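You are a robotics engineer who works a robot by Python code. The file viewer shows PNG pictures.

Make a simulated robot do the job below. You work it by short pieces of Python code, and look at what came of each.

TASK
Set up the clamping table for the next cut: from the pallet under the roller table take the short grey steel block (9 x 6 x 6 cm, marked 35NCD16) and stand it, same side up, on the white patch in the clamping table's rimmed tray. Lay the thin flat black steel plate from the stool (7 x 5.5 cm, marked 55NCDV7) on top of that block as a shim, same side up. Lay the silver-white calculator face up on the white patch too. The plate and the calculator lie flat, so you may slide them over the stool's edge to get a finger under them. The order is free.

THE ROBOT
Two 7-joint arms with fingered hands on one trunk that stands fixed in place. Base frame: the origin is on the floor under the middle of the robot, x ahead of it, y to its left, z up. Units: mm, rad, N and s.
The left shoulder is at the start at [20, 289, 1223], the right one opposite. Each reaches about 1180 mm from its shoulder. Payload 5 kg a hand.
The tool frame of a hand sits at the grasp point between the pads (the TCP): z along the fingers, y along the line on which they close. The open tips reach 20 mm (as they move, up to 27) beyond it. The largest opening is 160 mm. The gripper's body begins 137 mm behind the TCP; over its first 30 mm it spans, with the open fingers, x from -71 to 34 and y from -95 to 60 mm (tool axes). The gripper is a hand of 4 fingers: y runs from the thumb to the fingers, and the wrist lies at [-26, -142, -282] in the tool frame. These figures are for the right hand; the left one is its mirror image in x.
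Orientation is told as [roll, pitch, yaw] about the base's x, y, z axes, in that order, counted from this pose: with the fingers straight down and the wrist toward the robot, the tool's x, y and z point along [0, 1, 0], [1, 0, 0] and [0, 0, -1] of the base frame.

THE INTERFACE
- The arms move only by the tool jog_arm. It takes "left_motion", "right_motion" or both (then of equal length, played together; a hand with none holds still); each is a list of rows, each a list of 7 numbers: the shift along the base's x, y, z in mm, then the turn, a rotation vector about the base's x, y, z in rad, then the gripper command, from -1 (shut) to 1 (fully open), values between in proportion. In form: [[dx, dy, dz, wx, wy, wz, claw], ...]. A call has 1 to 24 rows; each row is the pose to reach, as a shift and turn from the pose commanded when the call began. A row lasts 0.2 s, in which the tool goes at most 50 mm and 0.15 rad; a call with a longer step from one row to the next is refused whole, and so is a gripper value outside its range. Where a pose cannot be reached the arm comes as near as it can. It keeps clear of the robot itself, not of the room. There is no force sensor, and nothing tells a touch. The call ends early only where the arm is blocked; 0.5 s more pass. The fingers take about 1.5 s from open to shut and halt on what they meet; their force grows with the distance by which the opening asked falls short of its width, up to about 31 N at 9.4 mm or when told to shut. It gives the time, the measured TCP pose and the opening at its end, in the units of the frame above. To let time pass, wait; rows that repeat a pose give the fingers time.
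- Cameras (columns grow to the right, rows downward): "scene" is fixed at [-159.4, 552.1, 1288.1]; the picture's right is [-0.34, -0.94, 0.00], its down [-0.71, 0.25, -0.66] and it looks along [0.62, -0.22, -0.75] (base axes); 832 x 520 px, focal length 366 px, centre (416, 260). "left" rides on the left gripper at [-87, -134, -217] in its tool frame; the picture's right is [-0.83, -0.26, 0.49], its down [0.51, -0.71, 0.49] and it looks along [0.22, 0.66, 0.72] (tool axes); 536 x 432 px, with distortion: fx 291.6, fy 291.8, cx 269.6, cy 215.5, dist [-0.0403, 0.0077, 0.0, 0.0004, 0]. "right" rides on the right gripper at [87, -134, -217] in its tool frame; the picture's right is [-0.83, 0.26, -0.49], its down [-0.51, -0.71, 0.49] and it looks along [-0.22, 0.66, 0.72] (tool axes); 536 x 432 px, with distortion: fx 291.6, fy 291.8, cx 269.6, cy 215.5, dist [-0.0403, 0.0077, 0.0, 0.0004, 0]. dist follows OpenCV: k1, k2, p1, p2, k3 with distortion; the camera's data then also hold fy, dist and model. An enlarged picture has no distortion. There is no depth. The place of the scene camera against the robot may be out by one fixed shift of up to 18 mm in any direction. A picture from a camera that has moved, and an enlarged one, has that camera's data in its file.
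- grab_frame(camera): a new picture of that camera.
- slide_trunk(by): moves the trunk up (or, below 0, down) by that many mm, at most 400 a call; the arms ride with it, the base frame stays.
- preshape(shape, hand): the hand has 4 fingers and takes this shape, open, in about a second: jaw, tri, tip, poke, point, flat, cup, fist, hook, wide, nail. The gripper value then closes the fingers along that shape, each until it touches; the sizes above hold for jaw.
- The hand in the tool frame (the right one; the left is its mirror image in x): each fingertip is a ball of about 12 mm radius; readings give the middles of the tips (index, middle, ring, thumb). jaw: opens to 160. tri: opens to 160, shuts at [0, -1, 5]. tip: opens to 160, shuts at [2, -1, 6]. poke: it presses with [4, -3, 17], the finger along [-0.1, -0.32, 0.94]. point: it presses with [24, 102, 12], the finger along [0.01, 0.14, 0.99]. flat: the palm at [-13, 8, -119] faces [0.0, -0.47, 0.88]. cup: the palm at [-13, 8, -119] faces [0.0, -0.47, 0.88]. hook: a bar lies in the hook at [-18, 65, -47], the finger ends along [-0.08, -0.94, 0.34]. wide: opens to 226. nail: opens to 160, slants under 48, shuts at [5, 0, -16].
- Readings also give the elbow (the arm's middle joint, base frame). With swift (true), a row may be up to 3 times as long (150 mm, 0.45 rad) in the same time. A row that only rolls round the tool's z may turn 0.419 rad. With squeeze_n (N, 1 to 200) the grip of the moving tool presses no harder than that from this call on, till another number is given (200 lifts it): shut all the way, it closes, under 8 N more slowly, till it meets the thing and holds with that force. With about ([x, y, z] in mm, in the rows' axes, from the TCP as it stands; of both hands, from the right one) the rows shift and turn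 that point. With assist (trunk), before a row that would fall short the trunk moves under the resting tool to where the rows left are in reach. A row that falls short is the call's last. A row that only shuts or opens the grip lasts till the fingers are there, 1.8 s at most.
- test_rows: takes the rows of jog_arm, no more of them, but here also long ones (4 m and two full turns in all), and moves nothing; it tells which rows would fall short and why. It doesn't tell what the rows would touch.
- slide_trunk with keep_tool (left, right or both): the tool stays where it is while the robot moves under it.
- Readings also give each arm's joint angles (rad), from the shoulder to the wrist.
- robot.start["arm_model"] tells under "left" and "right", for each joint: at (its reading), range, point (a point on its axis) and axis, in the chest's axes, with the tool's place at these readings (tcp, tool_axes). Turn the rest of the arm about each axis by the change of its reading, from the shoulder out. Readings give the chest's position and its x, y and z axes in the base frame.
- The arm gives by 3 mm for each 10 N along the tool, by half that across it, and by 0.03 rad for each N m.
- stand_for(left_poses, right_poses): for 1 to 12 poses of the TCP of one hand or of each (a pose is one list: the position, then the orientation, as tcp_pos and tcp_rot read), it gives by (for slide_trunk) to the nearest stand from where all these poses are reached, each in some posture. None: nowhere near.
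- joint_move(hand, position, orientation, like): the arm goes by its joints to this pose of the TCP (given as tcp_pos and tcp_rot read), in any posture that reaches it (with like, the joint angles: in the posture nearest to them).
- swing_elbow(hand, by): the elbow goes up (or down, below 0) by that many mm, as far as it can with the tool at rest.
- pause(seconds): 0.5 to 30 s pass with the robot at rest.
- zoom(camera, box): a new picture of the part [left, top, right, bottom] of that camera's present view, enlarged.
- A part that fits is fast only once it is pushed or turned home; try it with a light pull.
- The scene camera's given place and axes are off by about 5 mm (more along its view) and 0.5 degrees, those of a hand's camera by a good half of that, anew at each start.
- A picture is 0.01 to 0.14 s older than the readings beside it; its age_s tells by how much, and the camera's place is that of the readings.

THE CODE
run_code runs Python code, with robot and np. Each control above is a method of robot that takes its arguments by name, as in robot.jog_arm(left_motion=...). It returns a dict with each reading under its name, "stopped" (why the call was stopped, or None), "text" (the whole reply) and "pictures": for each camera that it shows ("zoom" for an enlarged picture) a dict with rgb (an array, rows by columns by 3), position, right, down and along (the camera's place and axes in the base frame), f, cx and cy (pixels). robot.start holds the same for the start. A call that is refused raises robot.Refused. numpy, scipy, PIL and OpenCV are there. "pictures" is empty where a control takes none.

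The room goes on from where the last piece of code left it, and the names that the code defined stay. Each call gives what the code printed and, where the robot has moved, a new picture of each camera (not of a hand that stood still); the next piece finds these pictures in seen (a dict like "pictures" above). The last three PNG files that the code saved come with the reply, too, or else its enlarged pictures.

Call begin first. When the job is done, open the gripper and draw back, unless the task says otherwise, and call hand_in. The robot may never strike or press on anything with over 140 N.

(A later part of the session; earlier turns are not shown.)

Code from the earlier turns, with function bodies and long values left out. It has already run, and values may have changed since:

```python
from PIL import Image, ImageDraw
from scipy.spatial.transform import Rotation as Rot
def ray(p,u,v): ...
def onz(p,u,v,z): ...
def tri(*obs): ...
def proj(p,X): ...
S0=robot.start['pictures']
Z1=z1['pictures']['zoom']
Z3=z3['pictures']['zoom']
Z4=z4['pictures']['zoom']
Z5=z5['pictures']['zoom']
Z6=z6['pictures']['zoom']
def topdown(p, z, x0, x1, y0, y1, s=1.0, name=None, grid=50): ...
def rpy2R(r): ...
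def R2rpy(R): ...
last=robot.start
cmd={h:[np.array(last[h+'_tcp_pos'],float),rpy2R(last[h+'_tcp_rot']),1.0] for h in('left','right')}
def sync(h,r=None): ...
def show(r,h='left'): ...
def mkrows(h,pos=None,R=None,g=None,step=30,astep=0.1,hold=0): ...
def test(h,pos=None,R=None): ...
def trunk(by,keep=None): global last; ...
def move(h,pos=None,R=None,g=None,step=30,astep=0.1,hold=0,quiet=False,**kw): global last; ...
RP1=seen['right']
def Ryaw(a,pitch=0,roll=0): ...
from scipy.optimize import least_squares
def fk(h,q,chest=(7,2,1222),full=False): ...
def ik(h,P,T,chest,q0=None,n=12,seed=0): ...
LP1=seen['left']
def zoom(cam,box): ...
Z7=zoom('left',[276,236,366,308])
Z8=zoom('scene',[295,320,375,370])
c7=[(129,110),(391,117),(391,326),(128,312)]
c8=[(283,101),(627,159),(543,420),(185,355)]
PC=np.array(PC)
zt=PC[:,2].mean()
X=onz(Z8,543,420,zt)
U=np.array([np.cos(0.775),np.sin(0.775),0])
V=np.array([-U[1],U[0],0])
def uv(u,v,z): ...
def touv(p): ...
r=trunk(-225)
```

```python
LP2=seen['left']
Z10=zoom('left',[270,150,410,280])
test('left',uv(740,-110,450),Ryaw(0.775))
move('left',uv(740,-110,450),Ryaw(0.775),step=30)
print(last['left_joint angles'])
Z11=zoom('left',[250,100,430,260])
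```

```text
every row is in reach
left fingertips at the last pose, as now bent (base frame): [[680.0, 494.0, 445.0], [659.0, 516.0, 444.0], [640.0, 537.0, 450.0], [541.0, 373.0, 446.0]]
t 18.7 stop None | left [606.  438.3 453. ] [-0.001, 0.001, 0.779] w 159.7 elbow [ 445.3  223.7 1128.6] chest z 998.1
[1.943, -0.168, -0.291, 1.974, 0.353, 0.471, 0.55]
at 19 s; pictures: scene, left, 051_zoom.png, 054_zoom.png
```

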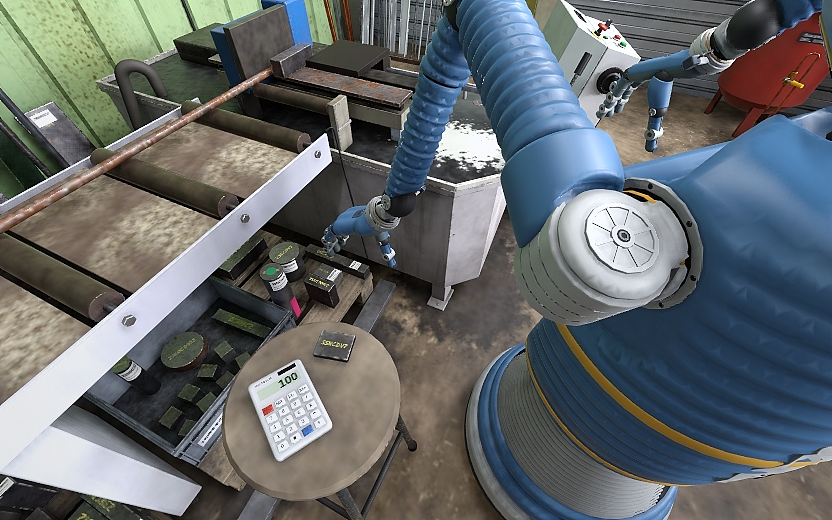

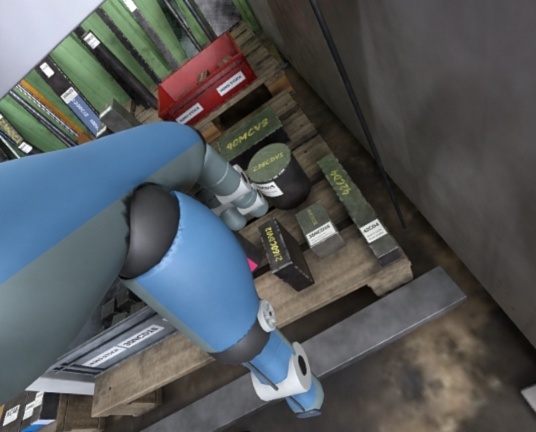

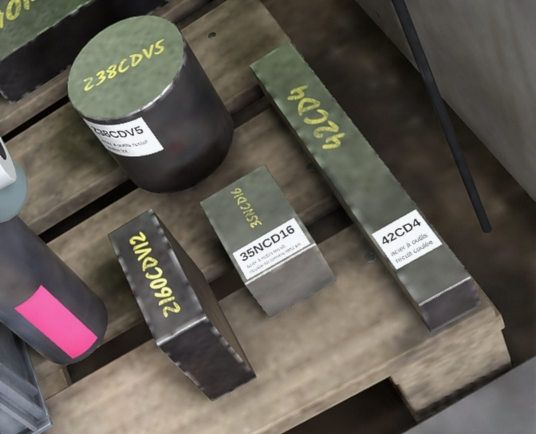

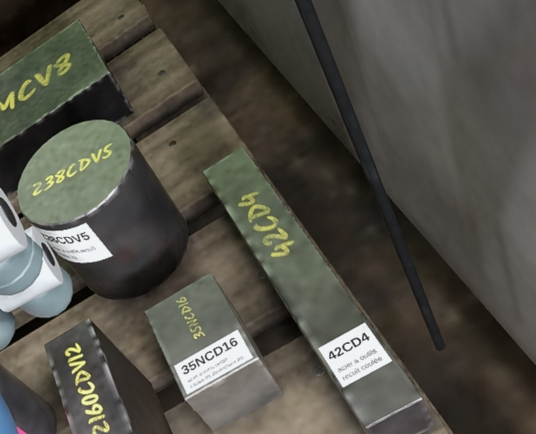

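```python
LP3=seen['left']
for a,b,c in [((401,204),(264,166),(212,273)),((495,240),(316,244),(259,365)),((454,293),(245,283),(186,401))]:
    X,e=tri((Z1,*a),(Z10,*b),(Z11,*c));print(touv(X),e)
print('round',touv(tri((Z1,161,244),(Z3,52,312))[0]))
print('cyl',touv(tri((Z1,222,156),(Z3,85,144),(Z10,126,69),(Z11,76,172))[0]))
move('left',uv(840,-125,370),Ryaw(0.775),step=25)
print(last['left_joint angles'])
LP4=robot.grab_frame(camera='left')['pictures']['left']
c=proj(LP4,[757,561,235]);print(c)
Z12=zoom('left',[c[0]-90,c[1]-80,c[0]+110,c[1]+80])
```

```text
[ 999.  -169.4  202.9] [11.5, 6.9, 4.9]
[ 904.3 -168.8  209.3] [11.1, 4.2, 6.9]
[ 906.6 -111.   207.2] [9.4, 4.4, 5.1]
round [996.5  45.8 398.9]
cyl [1120.4 -112.6  257.9]
t 20.9 stop None | left [687.6 498.6 368.8] [-0.002, -0.001, 0.779] w 159.7 elbow [ 465.3  276.3 1035.6] chest z 998.1
[1.716, -0.059, -0.361, 1.578, 0.36, 0.323, 0.503]
[299.5 253.3]
at 21 s; pictures: scene, left, 058_zoom.png
```

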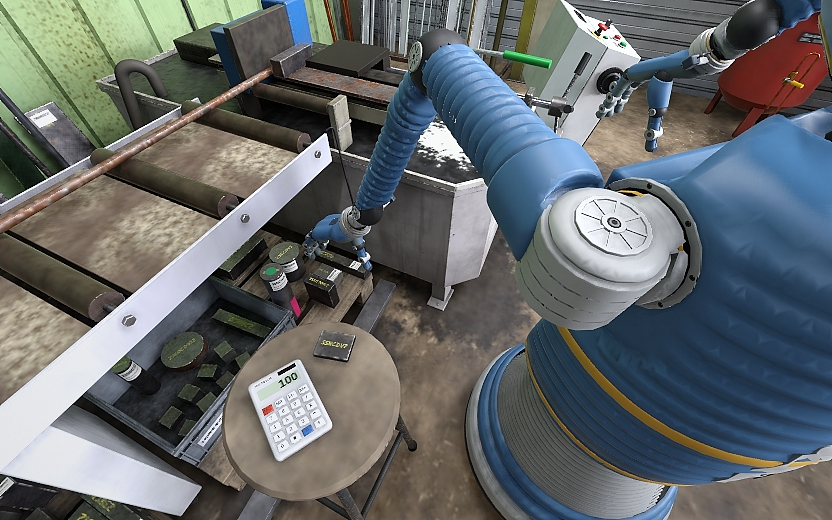

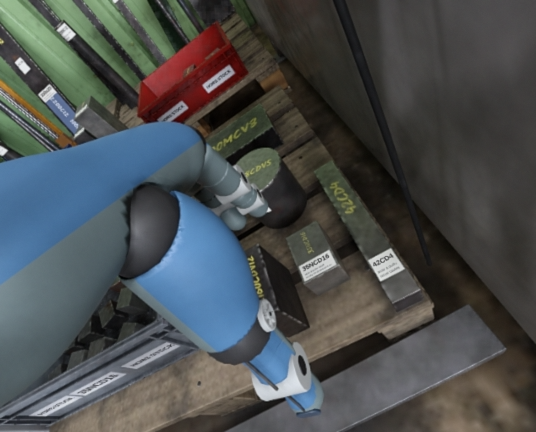

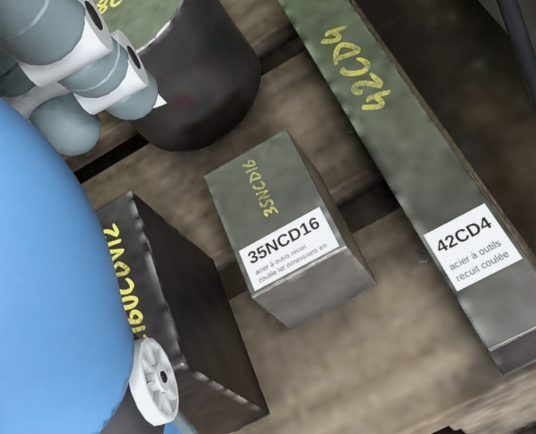

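```python
def boxpts(par,L=90,W=60,H=60):
    u,v,z,a=par;c=uv(u,v,z);ax=np.array([np.cos(a),np.sin(a),0]);ay=np.array([-ax[1],ax[0],0]);dz=np.array([0,0,H])
    d={'FR':c+ax*L/2-ay*W/2,'FL':c+ax*L/2+ay*W/2,'NR':c-ax*L/2-ay*W/2,'NL':c-ax*L/2+ay*W/2}
    d.update({k+'b':x-dz for k,x in list(d.items())});return d
obs={'Z12':(Z12,{'FR':(286,129),'FL':(204,177),'NR':(346,246),'NL':(251,296),'NRb':(376,285),'NLb':(288,328)}),
'Z11':(Z11,{'FR':(212,273),'FL':(145,312),'NR':(259,365),'NL':(186,401),'NRb':(281,393)}),
'Z10':(Z10,{'FR':(264,166),'FL':(200,203),'NR':(316,244),'NL':(245,283),'NRb':(334,279),'NLb':(269,316)}),
'Z3':(Z3,{'FR':(234,147),'FL':(212,203),'NR':(322,173),'NL':(301,234),'NLb':(317,251)}),
'Z1':(Z1,{'FR':(401,204),'NR':(495,240),'NL':(454,293)})}
def fit(keys):
    def f(par):
        b=boxpts(par);return np.concatenate([proj(obs[k][0],b[n])-np.array(x) for k in keys for n,x in obs[k][1].items()])
    s=least_squares(f,[940,-130,230,0.78]);print(keys,s.x[:3],round(s.x[3],3),np.abs(s.fun).max().round(1));return s.x
for k in obs: fit([k])
fit(['Z12','Z11','Z10']);fit(['Z12','Z11','Z10','Z3'])
for n in('FR','FL','NR','NL'):
    X,e=tri(*[(obs[k][0],*obs[k][1][n]) for k in ('Z12','Z11','Z10','Z3')]);print(n,touv(X),e)
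```

```text
['Z12'] [ 953.3 -137.4  196.3] 0.777 1.6
['Z11'] [ 955.5 -138.5  192.4] 0.767 4.2
['Z10'] [ 962.7 -137.7  181.9] 0.783 1.9
['Z3'] [ 958.  -138.8  182.2] 0.781 1.0
['Z1'] [ 957.  -137.5  217.3] 0.797 0.5
['Z12', 'Z11', 'Z10'] [ 953.8 -137.9  195.3] 0.775 4.3
['Z12', 'Z11', 'Z10', 'Z3'] [ 954.3 -137.6  194.1] 0.777 4.0
FR [1000.7 -167.4  191.3] [1.1, 2.4, 0.7, 2.2]
FL [ 998.4 -107.4  194.9] [0.9, 1.6, 0.8, 1.2]
NR [ 910.3 -167.8  190.2] [1.3, 1.9, 1.7, 0.8]
NL [ 908.8 -108.4  194.7] [1.1, 1.1, 1.1, 1.5]
at 21 s; pictures: none, as the robot has not moved
```

```python
print('Z160 top')
for a,b,c in [((199,226),(152,208),(90,318)),((184,268),(108,236),(45,345))]:
    X,e=tri((Z3,*a),(Z10,*b),(Z11,*c));print(touv(X),e)
X,e=tri((Z3,316,267),(Z10,206,315),(Z12,186,364));print(touv(X),e)
X,e=tri((Z3,335,342),(Z10,212,401));print('bottom NL',touv(X),e)
print('Z160 bottom NR',touv(onz(Z12,269,413,136)),touv(onz(Z10,256,377,136)))
print('42 top');
for a,b,c in [((152,91),(249,66),(203,172)),((165,58),(290,42),(244,149)),((421,164),(419,305),(364,430))]:
    X,e=tri((Z3,*a),(Z10,*b),(Z11,*c));print(touv(X),e)
X,e=tri((Z3,85,144),(Z10,126,69),(Z11,76,172));print('cyl top',touv(X),e)
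print('cyl base',[touv(onz(Z12,*a,136)) for a in[(190,150),(225,135),(255,95),(150,140)]])
ch=np.array(last['chest position']);q=last['left_joint angles']
print(fk('left',q,ch)[0],last['left_tcp_pos'])
def Rg(pit=0,roll=0,yaw=0.777): return Ryaw(yaw,pit,roll)
for z in (170,180):
  for pit,roll in[(0,0),(-0.1,0),(-0.2,0),(0,-0.1),(0,-0.2),(0,0.1),(-0.1,-0.1)]:
    e,qq=ik('left',uv(953,-137,z),Rg(pit,roll),ch,q0=q,n=1)[0]
    print(z,pit,roll,round(e,1),np.round(qq,2).tolist(),touv(fk('left',qq,ch,True)[2][5]))
test('left',uv(953,-137,172),Rg())
```

```text
Z160 top
[981.2 -76.8 241.7] [1.8, 0.7, 1.6]
[978.5 -36.9 244.2] [1.2, 0.9, 1.9]
[868.2 -78.  246.1] [0.8, 1.4, 1.4]
bottom NL [869.7 -36.9 131. ] [0.2, 0.2]
Z160 bottom NR [867.1 -76.1 136. ] [867.4 -77.4 136. ]
42 top
[1117.7 -202.5  177. ] [2.0, 0.4, 2.3]
[1121.7 -243.6  171. ] [1.5, 0.3, 1.6]
[ 834.1 -205.6  178. ] [1.1, 0.9, 0.4]
cyl top [1121.3 -111.7  251.3] [2.5, 0.7, 3.2]
cyl base [array([1071.4,  -87.9,  136. ]), array([1066.9, -117.6,  136. ]), array([1085.8, -151.2,  136. ]), array([1101. ,  -59.8,  136. ])]
[688.8 497.9 380.1] [687.6, 498.6, 368.8]
170 0 0 1.6 [0.93, 0.24, 0.05, 0.16, 2.35, 0.33, -1.86] [ 809.1 -109.9  452.7]
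170 -0.1 0 0.0 [1.02, 0.26, 0.19, 0.41, 1.4, 0.34, -1.06] [ 783.1 -110.9  436.5]
170 -0.2 0 0.0 [1.03, 0.19, -0.04, 0.48, 1.21, 0.38, -0.63] [ 757.3 -111.   418.1]
170 0 -0.1 0.0 [0.98, 0.15, -0.65, 0.38, 0.54, -0.11, 0.68] [810.4 -82.8 447.9]
170 0 -0.2 0.0 [1.03, 0.25, -0.17, 0.45, 0.31, 0.03, 0.49] [810.3 -55.4 441.1]
170 0 0.1 10.0 [0.94, 0.2, -0.1, 0.16, 2.43, 0.42, -1.85] [ 801.8 -132.2  457.5]
170 -0.1 -0.1 0.0 [1.04, 0.14, -0.42, 0.51, 1.21, 0.13, -0.22] [783.4 -82.9 432.4]
180 0 0 0.0 [1.04, 0.27, 0.19, 0.37, 1.9, 0.3, -1.56] [ 810.6 -110.8  462.1]
180 -0.1 0 0.0 [1.08, 0.24, 0.09, 0.51, 1.35, 0.32, -0.91] [ 783.1 -110.9  446.4]
180 -0.2 0 0.0 [1.08, 0.16, -0.14, 0.57, 1.19, 0.37, -0.52] [ 757.3 -111.   428.1]
180 0 -0.1 0.0 [1.05, 0.15, -0.53, 0.49, 0.44, -0.06, 0.66] [810.4 -82.8 457.9]
180 0 -0.2 0.0 [1.09, 0.26, -0.13, 0.54, 0.25, 0.07, 0.49] [810.3 -55.4 451.1]
180 0 0.1 4.4 [0.9, 0.14, -1.27, 0.16, 0.69, -0.43, 1.04] [ 806.5 -136.   465. ]
180 -0.1 -0.1 0.0 [1.05, 0.07, -0.65, 0.59, 0.78, 0.08, 0.44] [783.3 -82.9 442.3]
every row is in reach
left fingertips at the last pose, as now bent (base frame): [[850.0, 624.0, 167.0], [830.0, 646.0, 166.0], [810.0, 667.0, 172.0], [712.0, 502.0, 168.0]]
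at 21 s; pictures: scene
```

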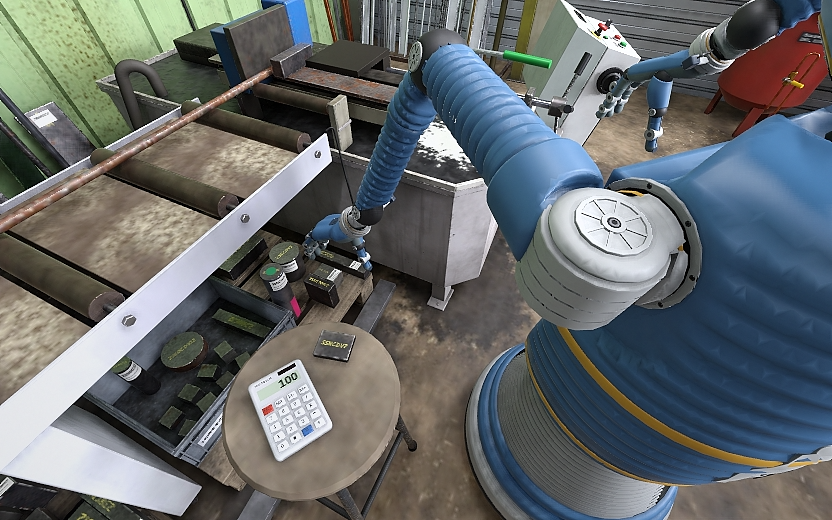

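```python
def G(w): return float(np.clip(w/80-1,-1,1))
r=robot.preshape(shape='tri',hand='left');print(r['left_fingertips'],r['left_grip_width'])
for w in (116,88):
    r=move('left',g=G(w),hold=2);print(w,r['left_fingertips'],r['left_grip_width'])
Z13=zoom('scene',[280,190,410,300])
```

```text
[[-15.2, 90.8, 4.7], [15.7, 92.0, 5.8], [44.7, -10.7, -79.1], [-0.1, -92.7, 2.9]] 157.8
t 23.4 stop None | left [688.3 498.6 368.5] [-0.002, -0.001, 0.779] w 115.7 elbow [ 469.   272.3 1030.9] chest z 998.1
116 [[-15.8, 70.7, 7.1], [16.1, 69.6, 5.5], [44.6, -11.4, -86.7], [0.2, -71.6, 5.3]] 115.7
t 24.8 stop None | left [688.3 498.6 368.5] [-0.002, -0.001, 0.779] w 87.0 elbow [ 469.   272.3 1030.9] chest z 998.1
88 [[-15.5, 56.3, 7.3], [16.1, 55.8, 7.3], [44.6, -11.4, -86.7], [0.5, -57.2, 5.4]] 87.0
at 25 s; pictures: scene, left, 065_zoom.png
```

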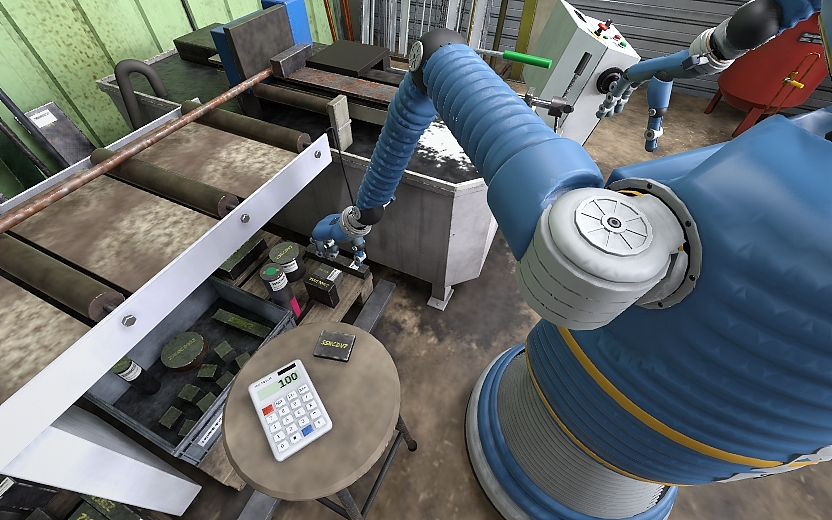

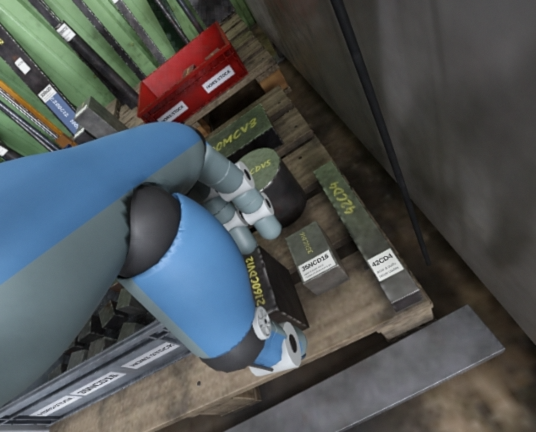

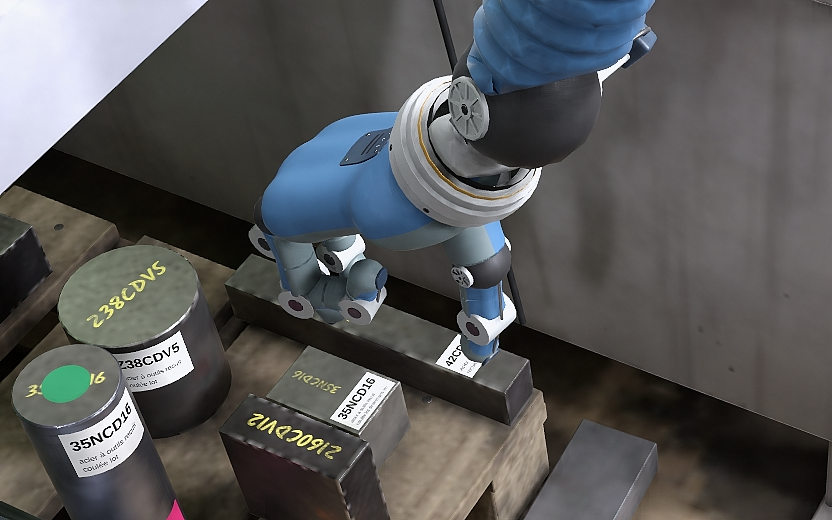

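```python
P=np.array(last['left_tcp_pos']);T=rpy2R(last['left_tcp_rot'])
tips=np.array(last['left_fingertips'])
for t in tips: print(t,proj(Z13,P+T@t))
def ontoolx(Z,u,v,x,off=(0,0)):
    o,d=ray(Z,u+off[0],v+off[1]);o=T.T@(o-P);d=T.T@d;return o+d*(x-o[0])/d[0]
off=proj(Z13,P+T@tips[2])-np.array([370,277]);print(off)
for x in (58,64):
  for n,a in[('MCP',(258,240)),('PIP',(293,305)),('DIP',(355,312))]: print(x,n,ontoolx(Z13,*a,x,off))
Z14=zoom('scene',[310,220,370,265])
```

```text
[-15.5  56.3   7.3] [367.3 289. ]
[16.1 55.8  7.3] [343.  318.5]
[ 44.6 -11.4 -86.7] [378.1 285.9]
[  0.5 -57.2   5.4] [489.2 353.7]
[8.1 8.9]
58 MCP [ 58.   64.9 -99.9]
58 PIP [ 58.   50.7 -42.5]
58 DIP [ 58.   -3.7 -61.9]
64 MCP [  64.    58.3 -108.5]
64 PIP [ 64.   44.2 -51.7]
64 DIP [ 64.   -9.5 -70.9]
at 25 s; pictures: 067_zoom.png
```

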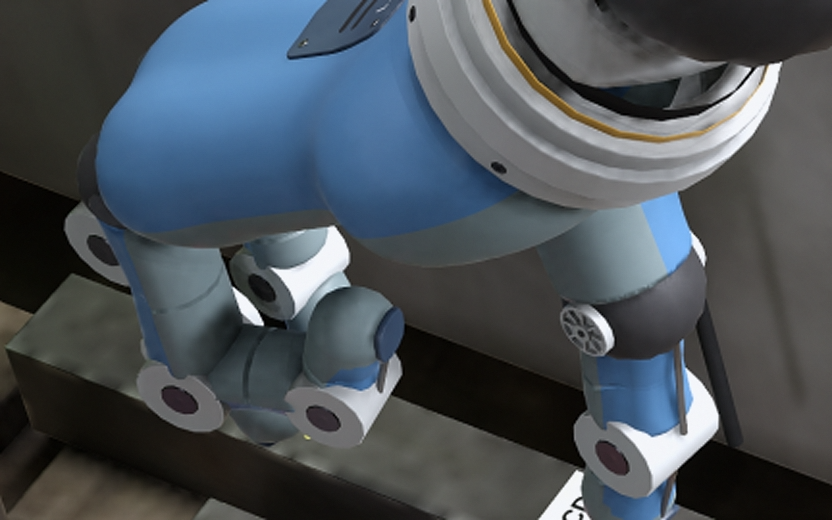

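```python
RB=Rg(-0.05,0.04)
move('left',uv(900,-140,330),RB,g=G(120),step=25)
test('left',uv(953,-141,176),RB)
move('left',uv(953,-141,290),RB,step=20)
move('left',uv(953,-141,245),RB,step=15)
print(touv(last['left_tcp_pos']),last['left_joint angles'])
Z15=zoom('left',[230,180,400,320])
Z16=zoom('scene',[270,200,380,310])
```

```text
t 26.9 stop None | left [740.8 529.8 327.9] [0.036, -0.047, 0.78] w 120.2 elbow [464.3 257.  954.8] chest z 996.7
every row is in reach
left fingertips at the last pose, as now bent (base frame): [[843.0, 605.0, 172.0], [821.0, 627.0, 173.0], [740.0, 584.0, 264.0], [728.0, 513.0, 167.0]]
t 28.2 stop None | left [780.4 565.8 290.2] [0.039, -0.042, 0.78] w 120.2 elbow [452.7 289.3 887.8] chest z 996.7
t 30.0 stop None | left [780.4 564.3 245.1] [0.036, -0.048, 0.779] w 120.2 elbow [434.6 288.8 830.4] chest z 996.7
[ 952.4 -142.9  245.1] [1.243, -0.052, -0.73, 0.862, 0.62, -0.019, 0.571]
at 30 s; pictures: scene, left, 072_zoom.png, 073_zoom.png
```

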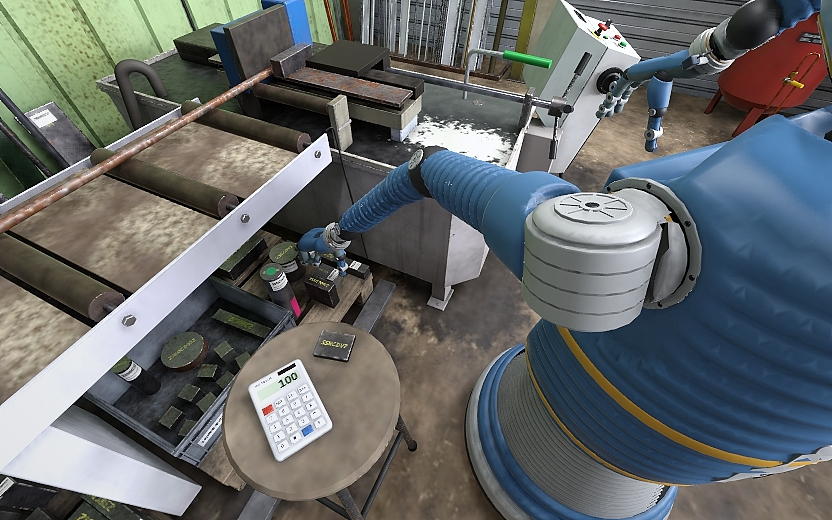

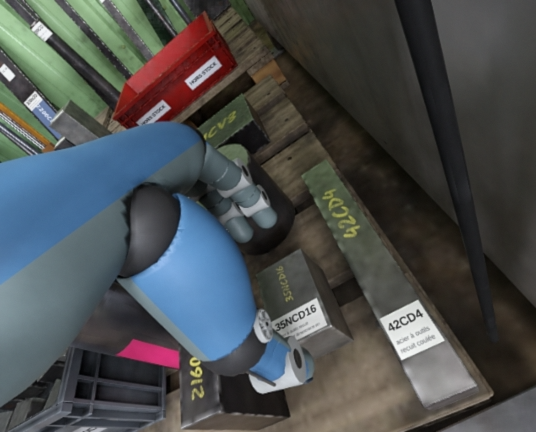

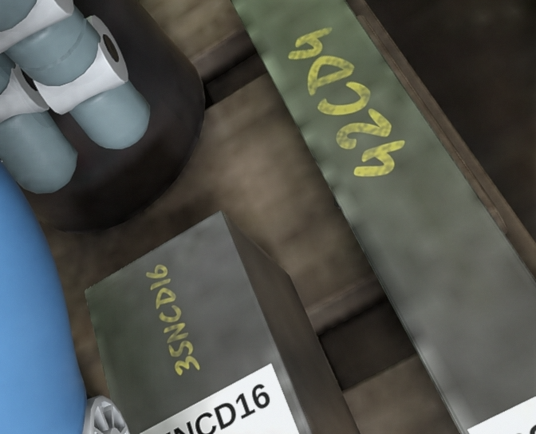

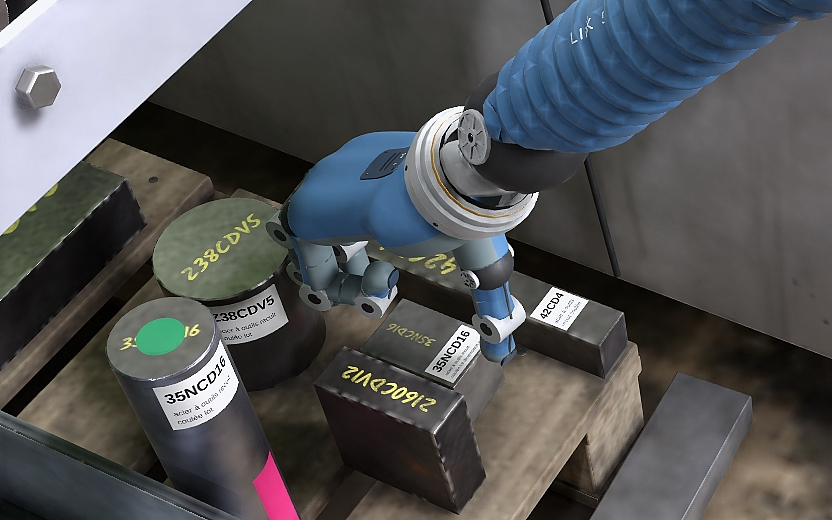

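```python
LP5=seen['left']
Z17=zoom('left',[230,230,390,370])
def tipsW(h='left',r=None):
    r=r or last;P=np.array(r[h+'_tcp_pos']);T=rpy2R(r[h+'_tcp_rot']);return np.array([P+T@np.array(t) for t in r[h+'_fingertips']])
for t in tipsW(): print(touv(t),proj(Z15,t))
b=boxpts([953.8,-137.9,195.3,0.775])
for n in b: print(n,proj(Z15,b[n]),proj(Z17,b[n]))
```

```text
[1024.2 -157.3  240.4] [117.9 117.6]
[1024.7 -126.5  242.7] [ 43.8 158. ]
[ 936.6 -101.5  332.7] [-212.6  308.9]
[ 877.6 -143.   237. ] [212.1 571.8]
FR [224.  213.2] [239.3  58.7]
FL [ 90.4 291.3] [106.6 136.2]
NR [317.9 449. ] [332.6 292.8]
NL [149.3 531.9] [165.1 375.2]
FRb [290.9 276. ] [305.8 121. ]
FLb [169.1 343.2] [184.8 187.8]
NRb [385.9 492.8] [400.  336.3]
NLb [235.8 563. ] [251. 406.]
at 30 s; pictures: 075_zoom.png
```

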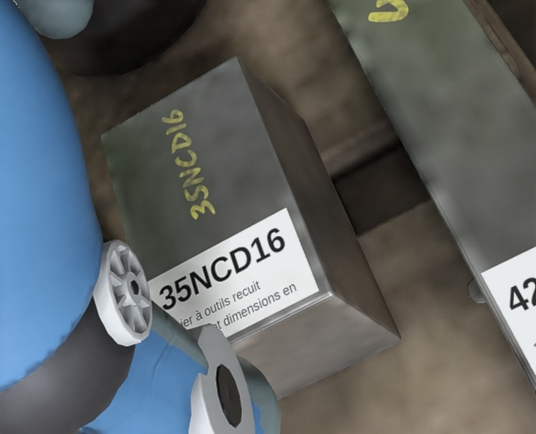

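```python
move('left',uv(953.5,-140,205),RB,step=10)
move('left',uv(953.5,-140,177),RB,step=7)
print(touv(last['left_tcp_pos']),last['left_joint angles'])
for t in tipsW(): print(touv(t))
Z16=zoom('scene',[285,220,375,310])
```

```text
t 31.6 stop None | left [780.3 565.4 203.7] [0.036, -0.046, 0.779] w 120.2 elbow [404.9 298.8 768.7] chest z 996.7
t 33.7 stop None | left [781.5 566.  176.1] [0.036, -0.048, 0.779] w 120.2 elbow [377.3 329.9 730.1] chest z 996.7
[ 954.4 -142.5  176.1] [0.962, 0.014, -1.117, 0.456, 0.691, -0.215, 0.915]
[1026.1 -156.9  171.4]
[1026.7 -126.1  173.7]
[ 938.6 -101.1  263.7]
[ 879.6 -142.6  168. ]
at 34 s; pictures: scene, left, 078_zoom.png
```

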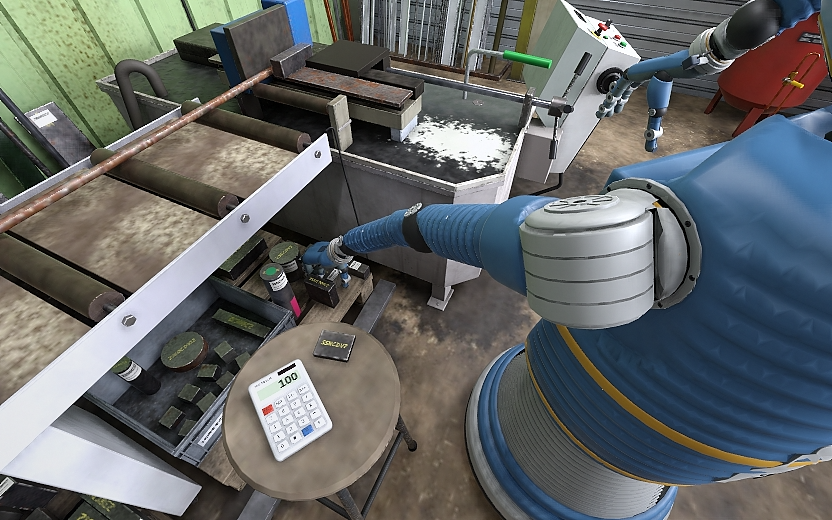

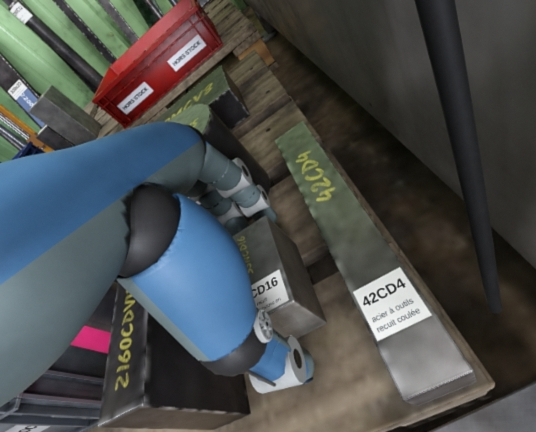

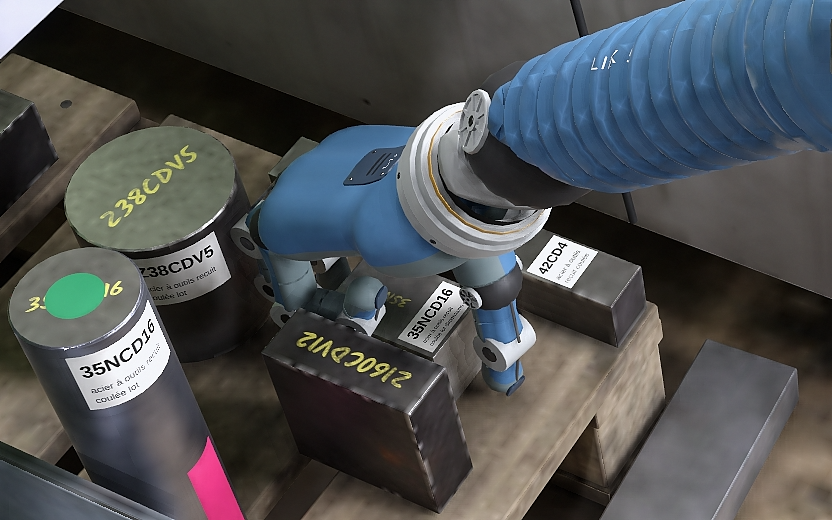

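```python
move('left',uv(953.5,-137.8,175),RB,step=7)
print(touv(last['left_tcp_pos']))
move('left',g=G(94),hold=1)
r=move('left',g=-1,hold=3)
print(r['left_fingertips'],touv(r['left_tcp_pos']))
LP6=robot.grab_frame(camera='left')['pictures']['left']
r=move('left',uv(953.5,-137.8,205),RB,step=5)
print(r['left_fingertips'],touv(r['left_tcp_pos']))
Z16=zoom('scene',[285,220,375,310])
Z18=zoom('left',[200,180,400,400])
```

```text
t 34.4 stop None | left [780.1 566.9 174. ] [0.038, -0.049, 0.779] w 120.2 elbow [376.1 330.6 729.8] chest z 996.7
[ 954.  -140.8  174. ]
t 36.2 stop None | left [779.8 567.1 174.1] [0.04, -0.052, 0.779] w 94.7 elbow [376.1 330.6 729.8] chest z 996.7
t 38.4 stop None | left [779.9 567.4 173.7] [0.041, -0.042, 0.774] w 81.3 elbow [374.6 331.7 728.2] chest z 996.7
[[-15.0, 51.9, 6.6], [15.2, 51.8, 5.9], [46.3, -7.0, -101.7], [0.1, -57.9, 5.0]] [ 954.2 -140.3  173.7]
t 40.4 stop None | left [775.4 568.  206.7] [0.039, -0.05, 0.78] w 80.2 elbow [412.9 292.7 781.3] chest z 997.2
[[-15.8, 52.5, 6.4], [16.4, 52.3, 7.2], [44.3, -6.3, -104.1], [-0.7, -56.6, 4.7]] [ 951.4 -136.8  206.7]
at 40 s; pictures: scene, left, 085_zoom.png, 086_zoom.png
```

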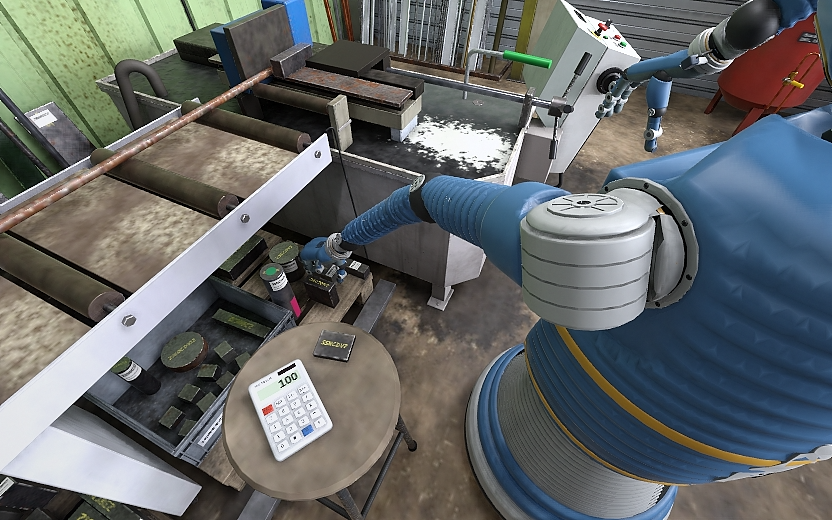

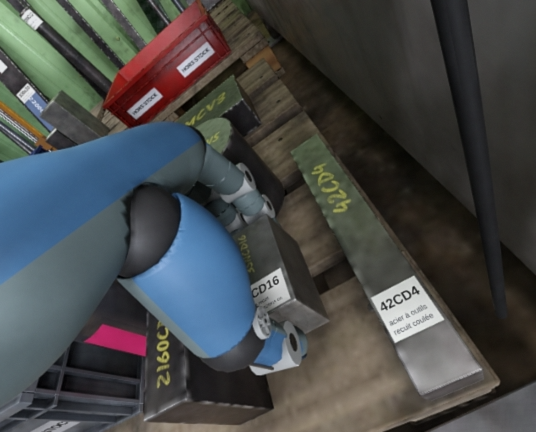

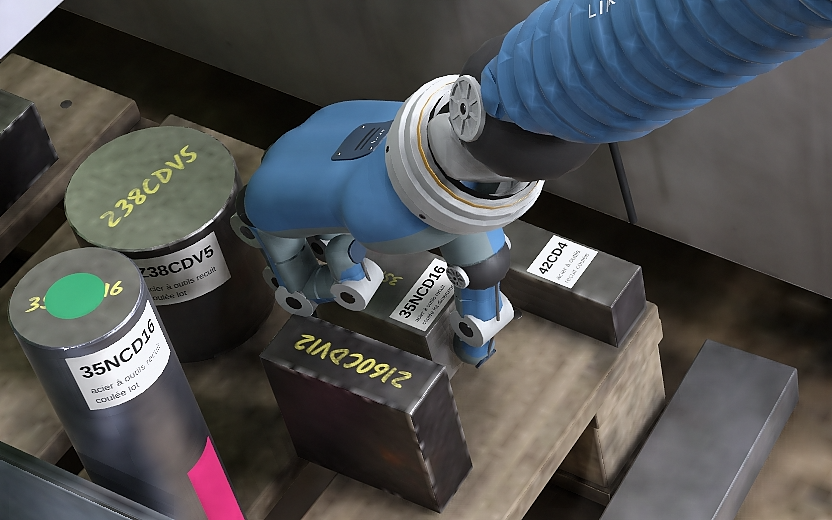

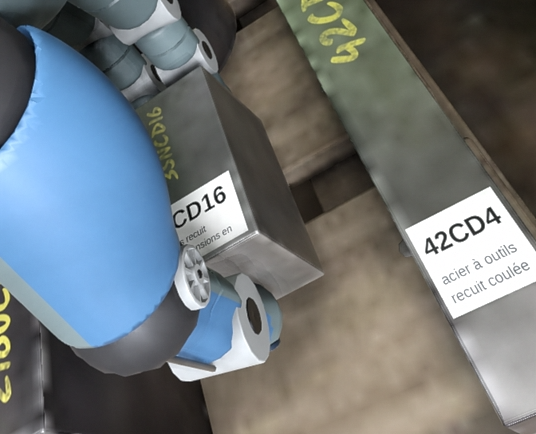

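```python
robot.pause(seconds=2)
Z19=zoom('left',[200,180,400,400])
move('left',uv(945,-137.8,290),RB,step=12)
Z20=zoom('left',[200,180,400,400])
def side(ims,name):
    Image.fromarray(np.concatenate([np.asarray(i['rgb'] if isinstance(i,dict) else i) for i in ims],1).astype(np.uint8)).save(name)
side([Z18,Z19,Z20],'a.png')
print(last['left_fingertips'])
```

```text
t 45.4 stop None | left [772.6 562.  289.5] [0.037, -0.051, 0.778] w 80.0 elbow [454.1 283.7 893.9] chest z 997.2
[[-15.8, 52.5, 6.4], [16.4, 52.3, 7.2], [44.3, -6.3, -104.1], [-0.7, -56.6, 4.7]]
at 45 s; pictures: scene, left, a.png
```

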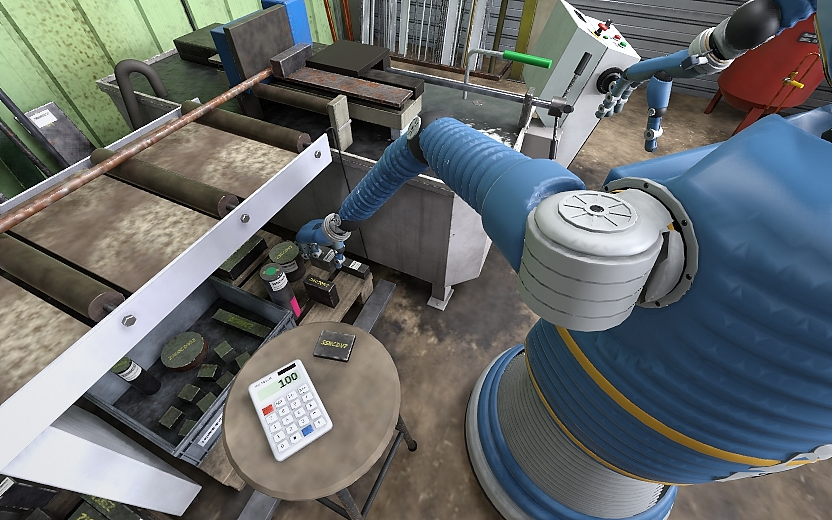

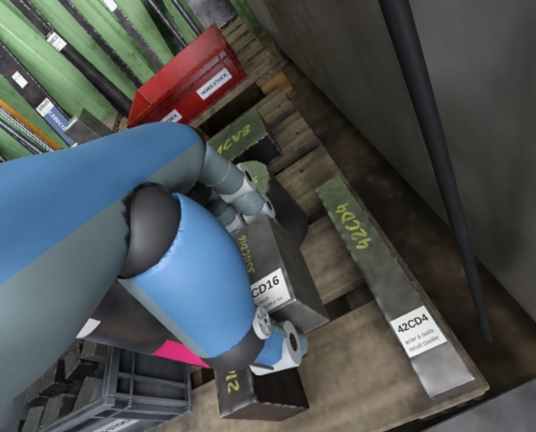

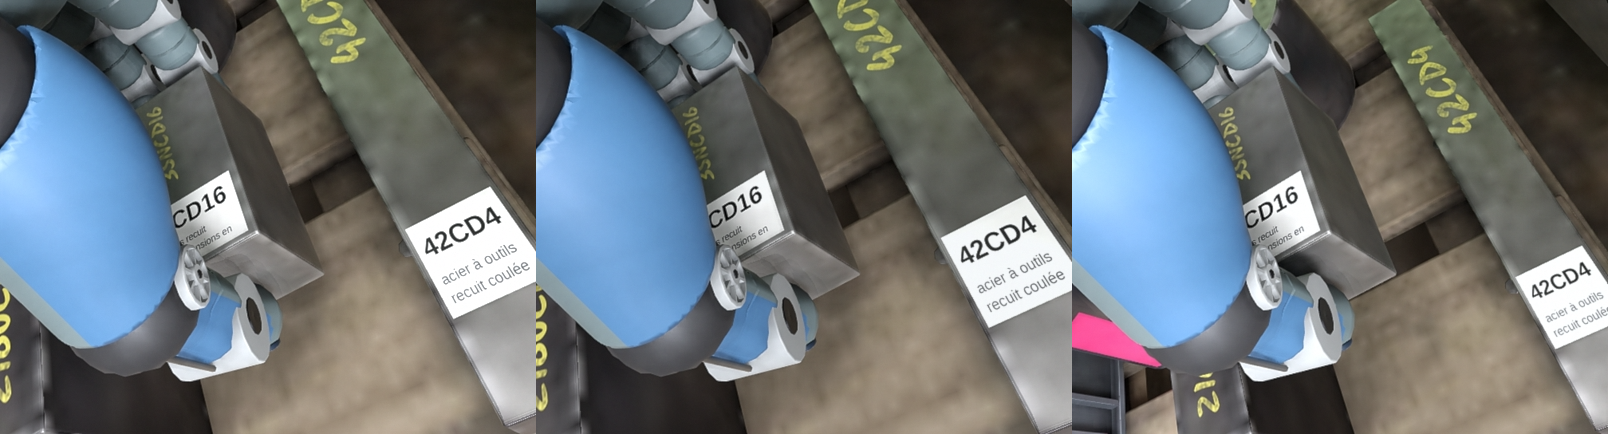

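```python
def smove(h,pos=None,R=None,step=20,astep=0.06,quiet=False,**kw):
    # eased move, grip unchanged
    global last
    p0,Ra,g=cmd[h];p0=p0.copy();Ra=Ra.copy()
    pos=p0 if pos is None else np.array(pos,float);R=Ra if R is None else R
    d=pos-p0;w=Rot.from_matrix(R@Ra.T).as_rotvec()
    n=int(min(24,max(3,np.ceil(1.5*np.linalg.norm(d)/step),np.ceil(1.5*np.linalg.norm(w)/astep))))
    fr=[(lambda t:3*t*t-2*t**3)((i+1)/n) for i in range(n)]
    rows=[[float(x) for x in [*(d*f),*(w*f),g]] for f in fr]
    last=robot.jog_arm(**{h+'_motion':rows},**kw)
    cmd[h]=[pos,R,g]
    if last['stopped'] or 'out of reach' in last['text'] or 'short by' in last['text']:
        print('PROBLEM',last['text']);sync(h);raise RuntimeError('move problem')
    if not quiet: show(last,h)
    return last
smove('left',uv(840,-125,370),RB)
smove('left',uv(690,-100,540),RB)
print(last['left_joint angles'])
r=trunk(225)
Z21=zoom('left',[200,180,400,400])
```

```text
t 48.3 stop None | left [689.1 497.  371.5] [0.036, -0.052, 0.78] w 79.9 elbow [ 463.9  230.9 1018.7] chest z 998.2
t 52.3 stop None | left [564.2 411.5 540. ] [0.036, -0.054, 0.779] w 79.8 elbow [ 401.   199.7 1217.1] chest z 999.0
[2.164, -0.222, -0.194, 2.197, 0.567, 0.529, 0.344]
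t 55.8 stop None | left [565.5 407.9 765.9] [0.036, -0.053, 0.782] w 79.8 elbow [ 400.7  199.5 1443.3] chest z 1219.4
t 55.8 stop None | right [ 519.1 -301.7  999.2] [-0.004, 0.004, 0.001] w 159.6 elbow [ 153.8 -512.7 1585.8] chest z 1219.4
at 56 s; pictures: scene, right, left, 096_zoom.png
```

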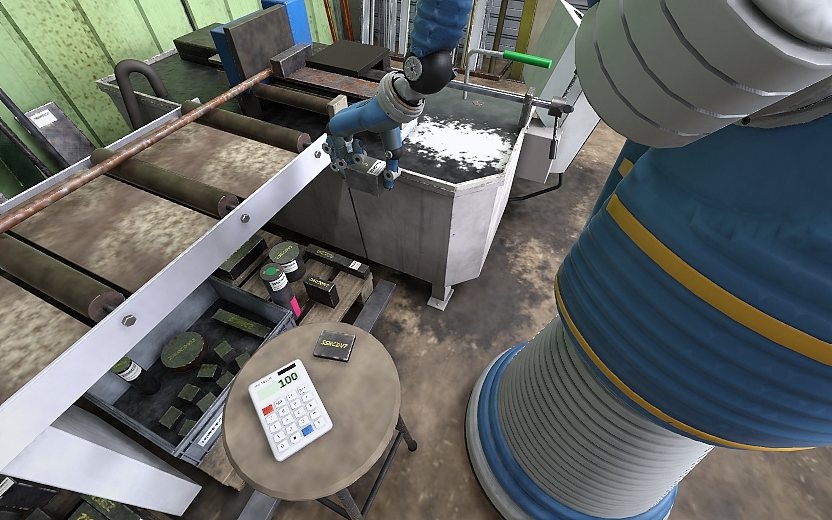

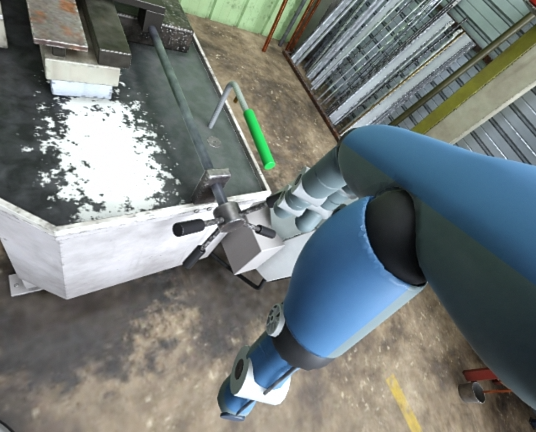

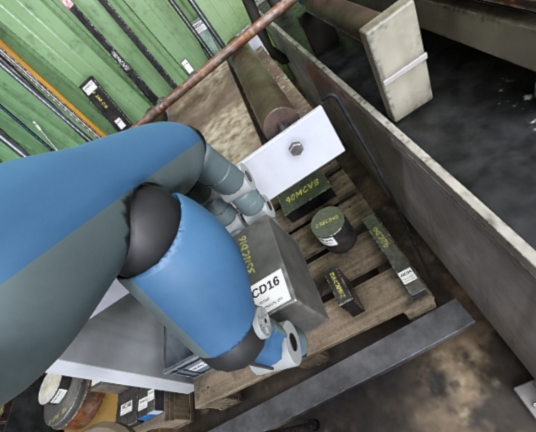

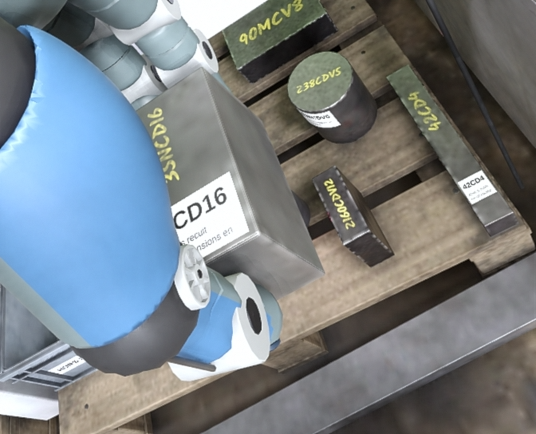

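```python
def Rb(yaw): return Rg(-0.05,0.04,yaw)
test('left',[680,170,770],Rb(0.0))
smove('left',[680,170,770],Rb(0.0),step=25)
print(last['left_joint angles'])
LP7=robot.grab_frame(camera='left')['pictures']['left']
topdown(RP1,606,600,1100,-200,300,1.6,'a.png')
topdown(LP7,606,600,1100,-200,300,1.6,'b.png')
```

```text
every row is in reach
left fingertips at the last pose, as now bent (base frame): [[731.0, 157.0, 765.0], [731.0, 189.0, 765.0], [667.0, 214.0, 874.0], [621.0, 172.0, 761.0]]
t 60.6 stop None | left [679.8 171.4 769. ] [0.037, -0.051, -0.003] w 79.8 elbow [ 395.8  185.2 1450. ] chest z 1223.0
[2.183, -0.227, 0.066, 1.969, 0.239, 0.496, -0.016]
at 61 s; pictures: scene, left, a.png, b.png
```

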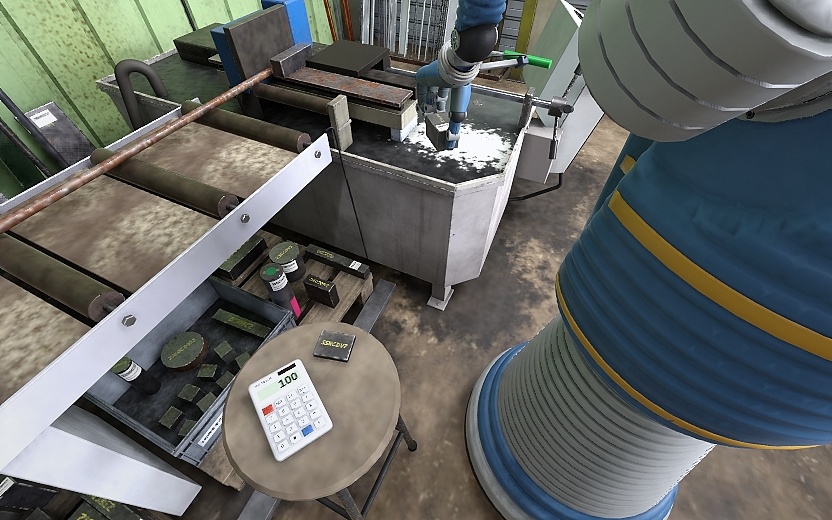

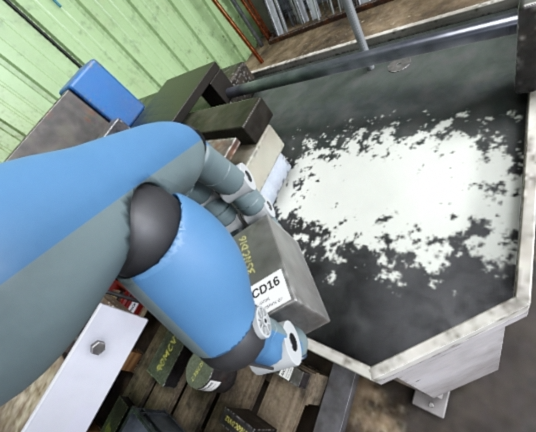

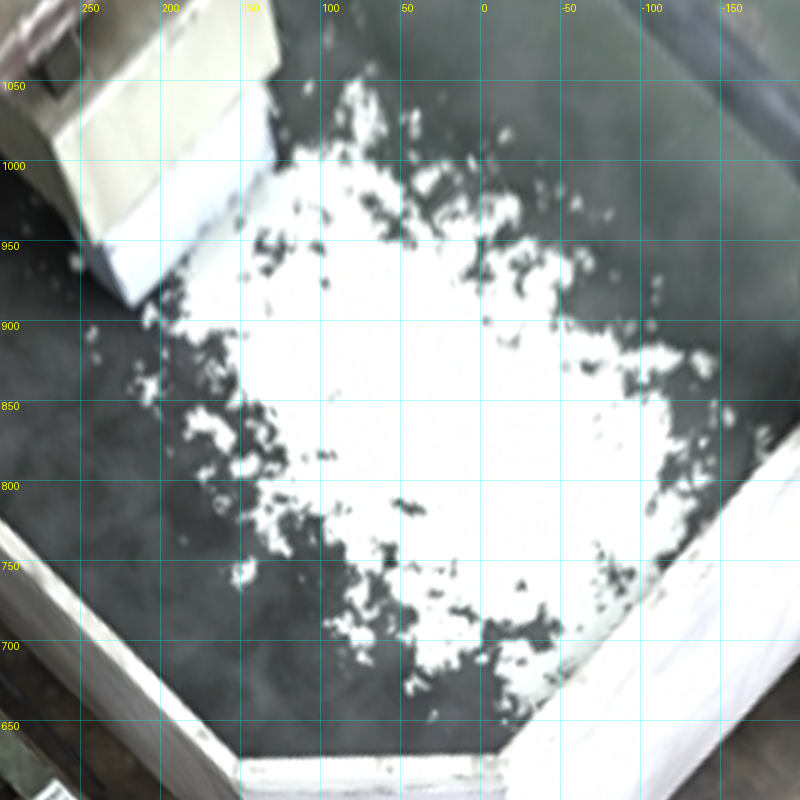

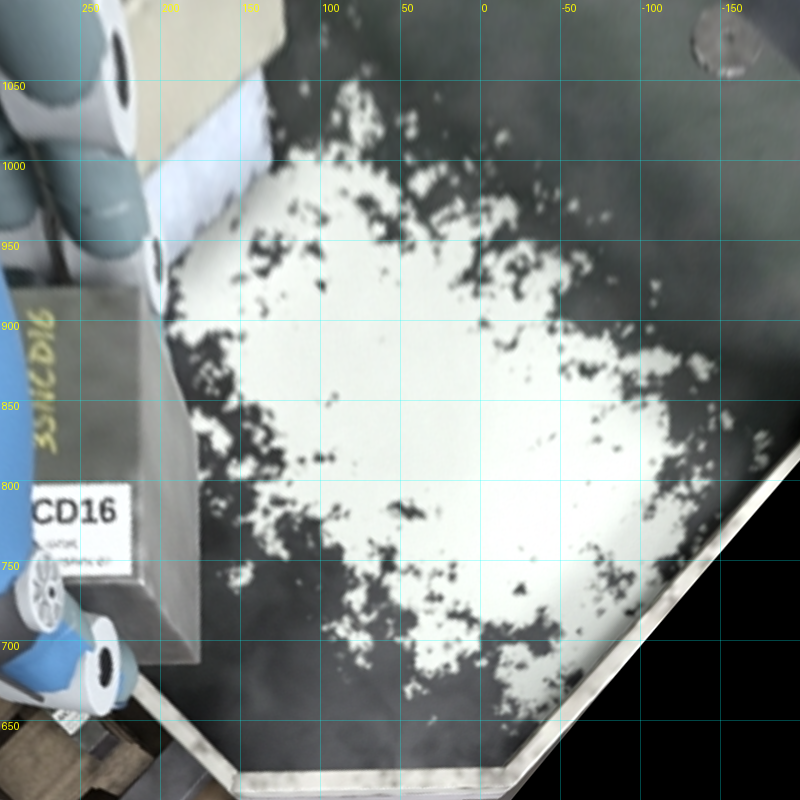

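```python
def gray(p,z,box=(700,980,-120,140)):
    a=np.asarray(topdown(p,z,*box,1.0,None,0).convert('L')).astype(np.float32);return a
for nm,A,B in[('R1-L7',RP1,LP7),('R0-L7',S0['right'],LP7),('L0-L7',S0['left'],LP7)]:
    res=[]
    for z in range(596,618,2):
        box=(700,980,-40,140) if nm!='L0-L7' else (760,980,40,140)
        a=gray(A,z,box);b=gray(B,z,box);res.append((z,round(float(np.corrcoef(a.ravel(),b.ravel())[0,1]),3)))
    print(nm,res)
im=topdown(LP7,606,600,1100,-200,300,1.6,None,0);d=ImageDraw.Draw(im)
def rect(c,a,L,W,col):
    ax=np.array([np.cos(a),np.sin(a),0]);ay=np.array([-ax[1],ax[0],0])
    pts=[c+ax*L/2*i+ay*W/2*j for i,j in[(1,1),(1,-1),(-1,-1),(-1,1),(1,1)]]
    d.line([((300-p[1])*1.6,(1100-p[0])*1.6) for p in pts],fill=col,width=2)
rect(uv(688,-562,606),-0.796,90,60,'red');rect(uv(555,-575,606),-0.796,150,100,'blue')
im.save('a.png')
print(uv(688,-562,646),uv(555,-575,606))
print('vise',touv(tri((Z5,220,12),(Z6,163,150))[0]), 'plate',touv(tri((Z4,153,128),(Z6,152,105))[0]),touv(tri((Z4,203,78),(Z6,184,19))[0]))
test('left',uv(688,-562,760),Rb(-0.796))
```

```text
R1-L7 [(596, 0.921), (598, 0.927), (600, 0.931), (602, 0.932), (604, 0.932), (606, 0.929), (608, 0.923), (610, 0.915), (612, 0.905), (614, 0.894), (616, 0.881)]
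R0-L7 [(596, 0.773), (598, 0.78), (600, 0.789), (602, 0.798), (604, 0.809), (606, 0.819), (608, 0.831), (610, 0.843), (612, 0.854), (614, 0.864), (616, 0.872)]
L0-L7 [(596, 0.464), (598, 0.486), (600, 0.52), (602, 0.572), (604, 0.649), (606, 0.747), (608, 0.835), (610, 0.858), (612, 0.791), (614, 0.679), (616, 0.579)]
[884.8  79.9 646. ] [798.8 -22.4 606. ]
vise [ 787.7 -466.5  712.5] plate [ 754.3 -377.9  802.7] [ 766.9 -487.7  790.4]
every row is in reach
left fingertips at the last pose, as now bent (base frame): [[909.0, 34.0, 755.0], [932.0, 57.0, 755.0], [904.0, 120.0, 864.0], [843.0, 123.0, 751.0]]
at 61 s; pictures: scene, a.png
```

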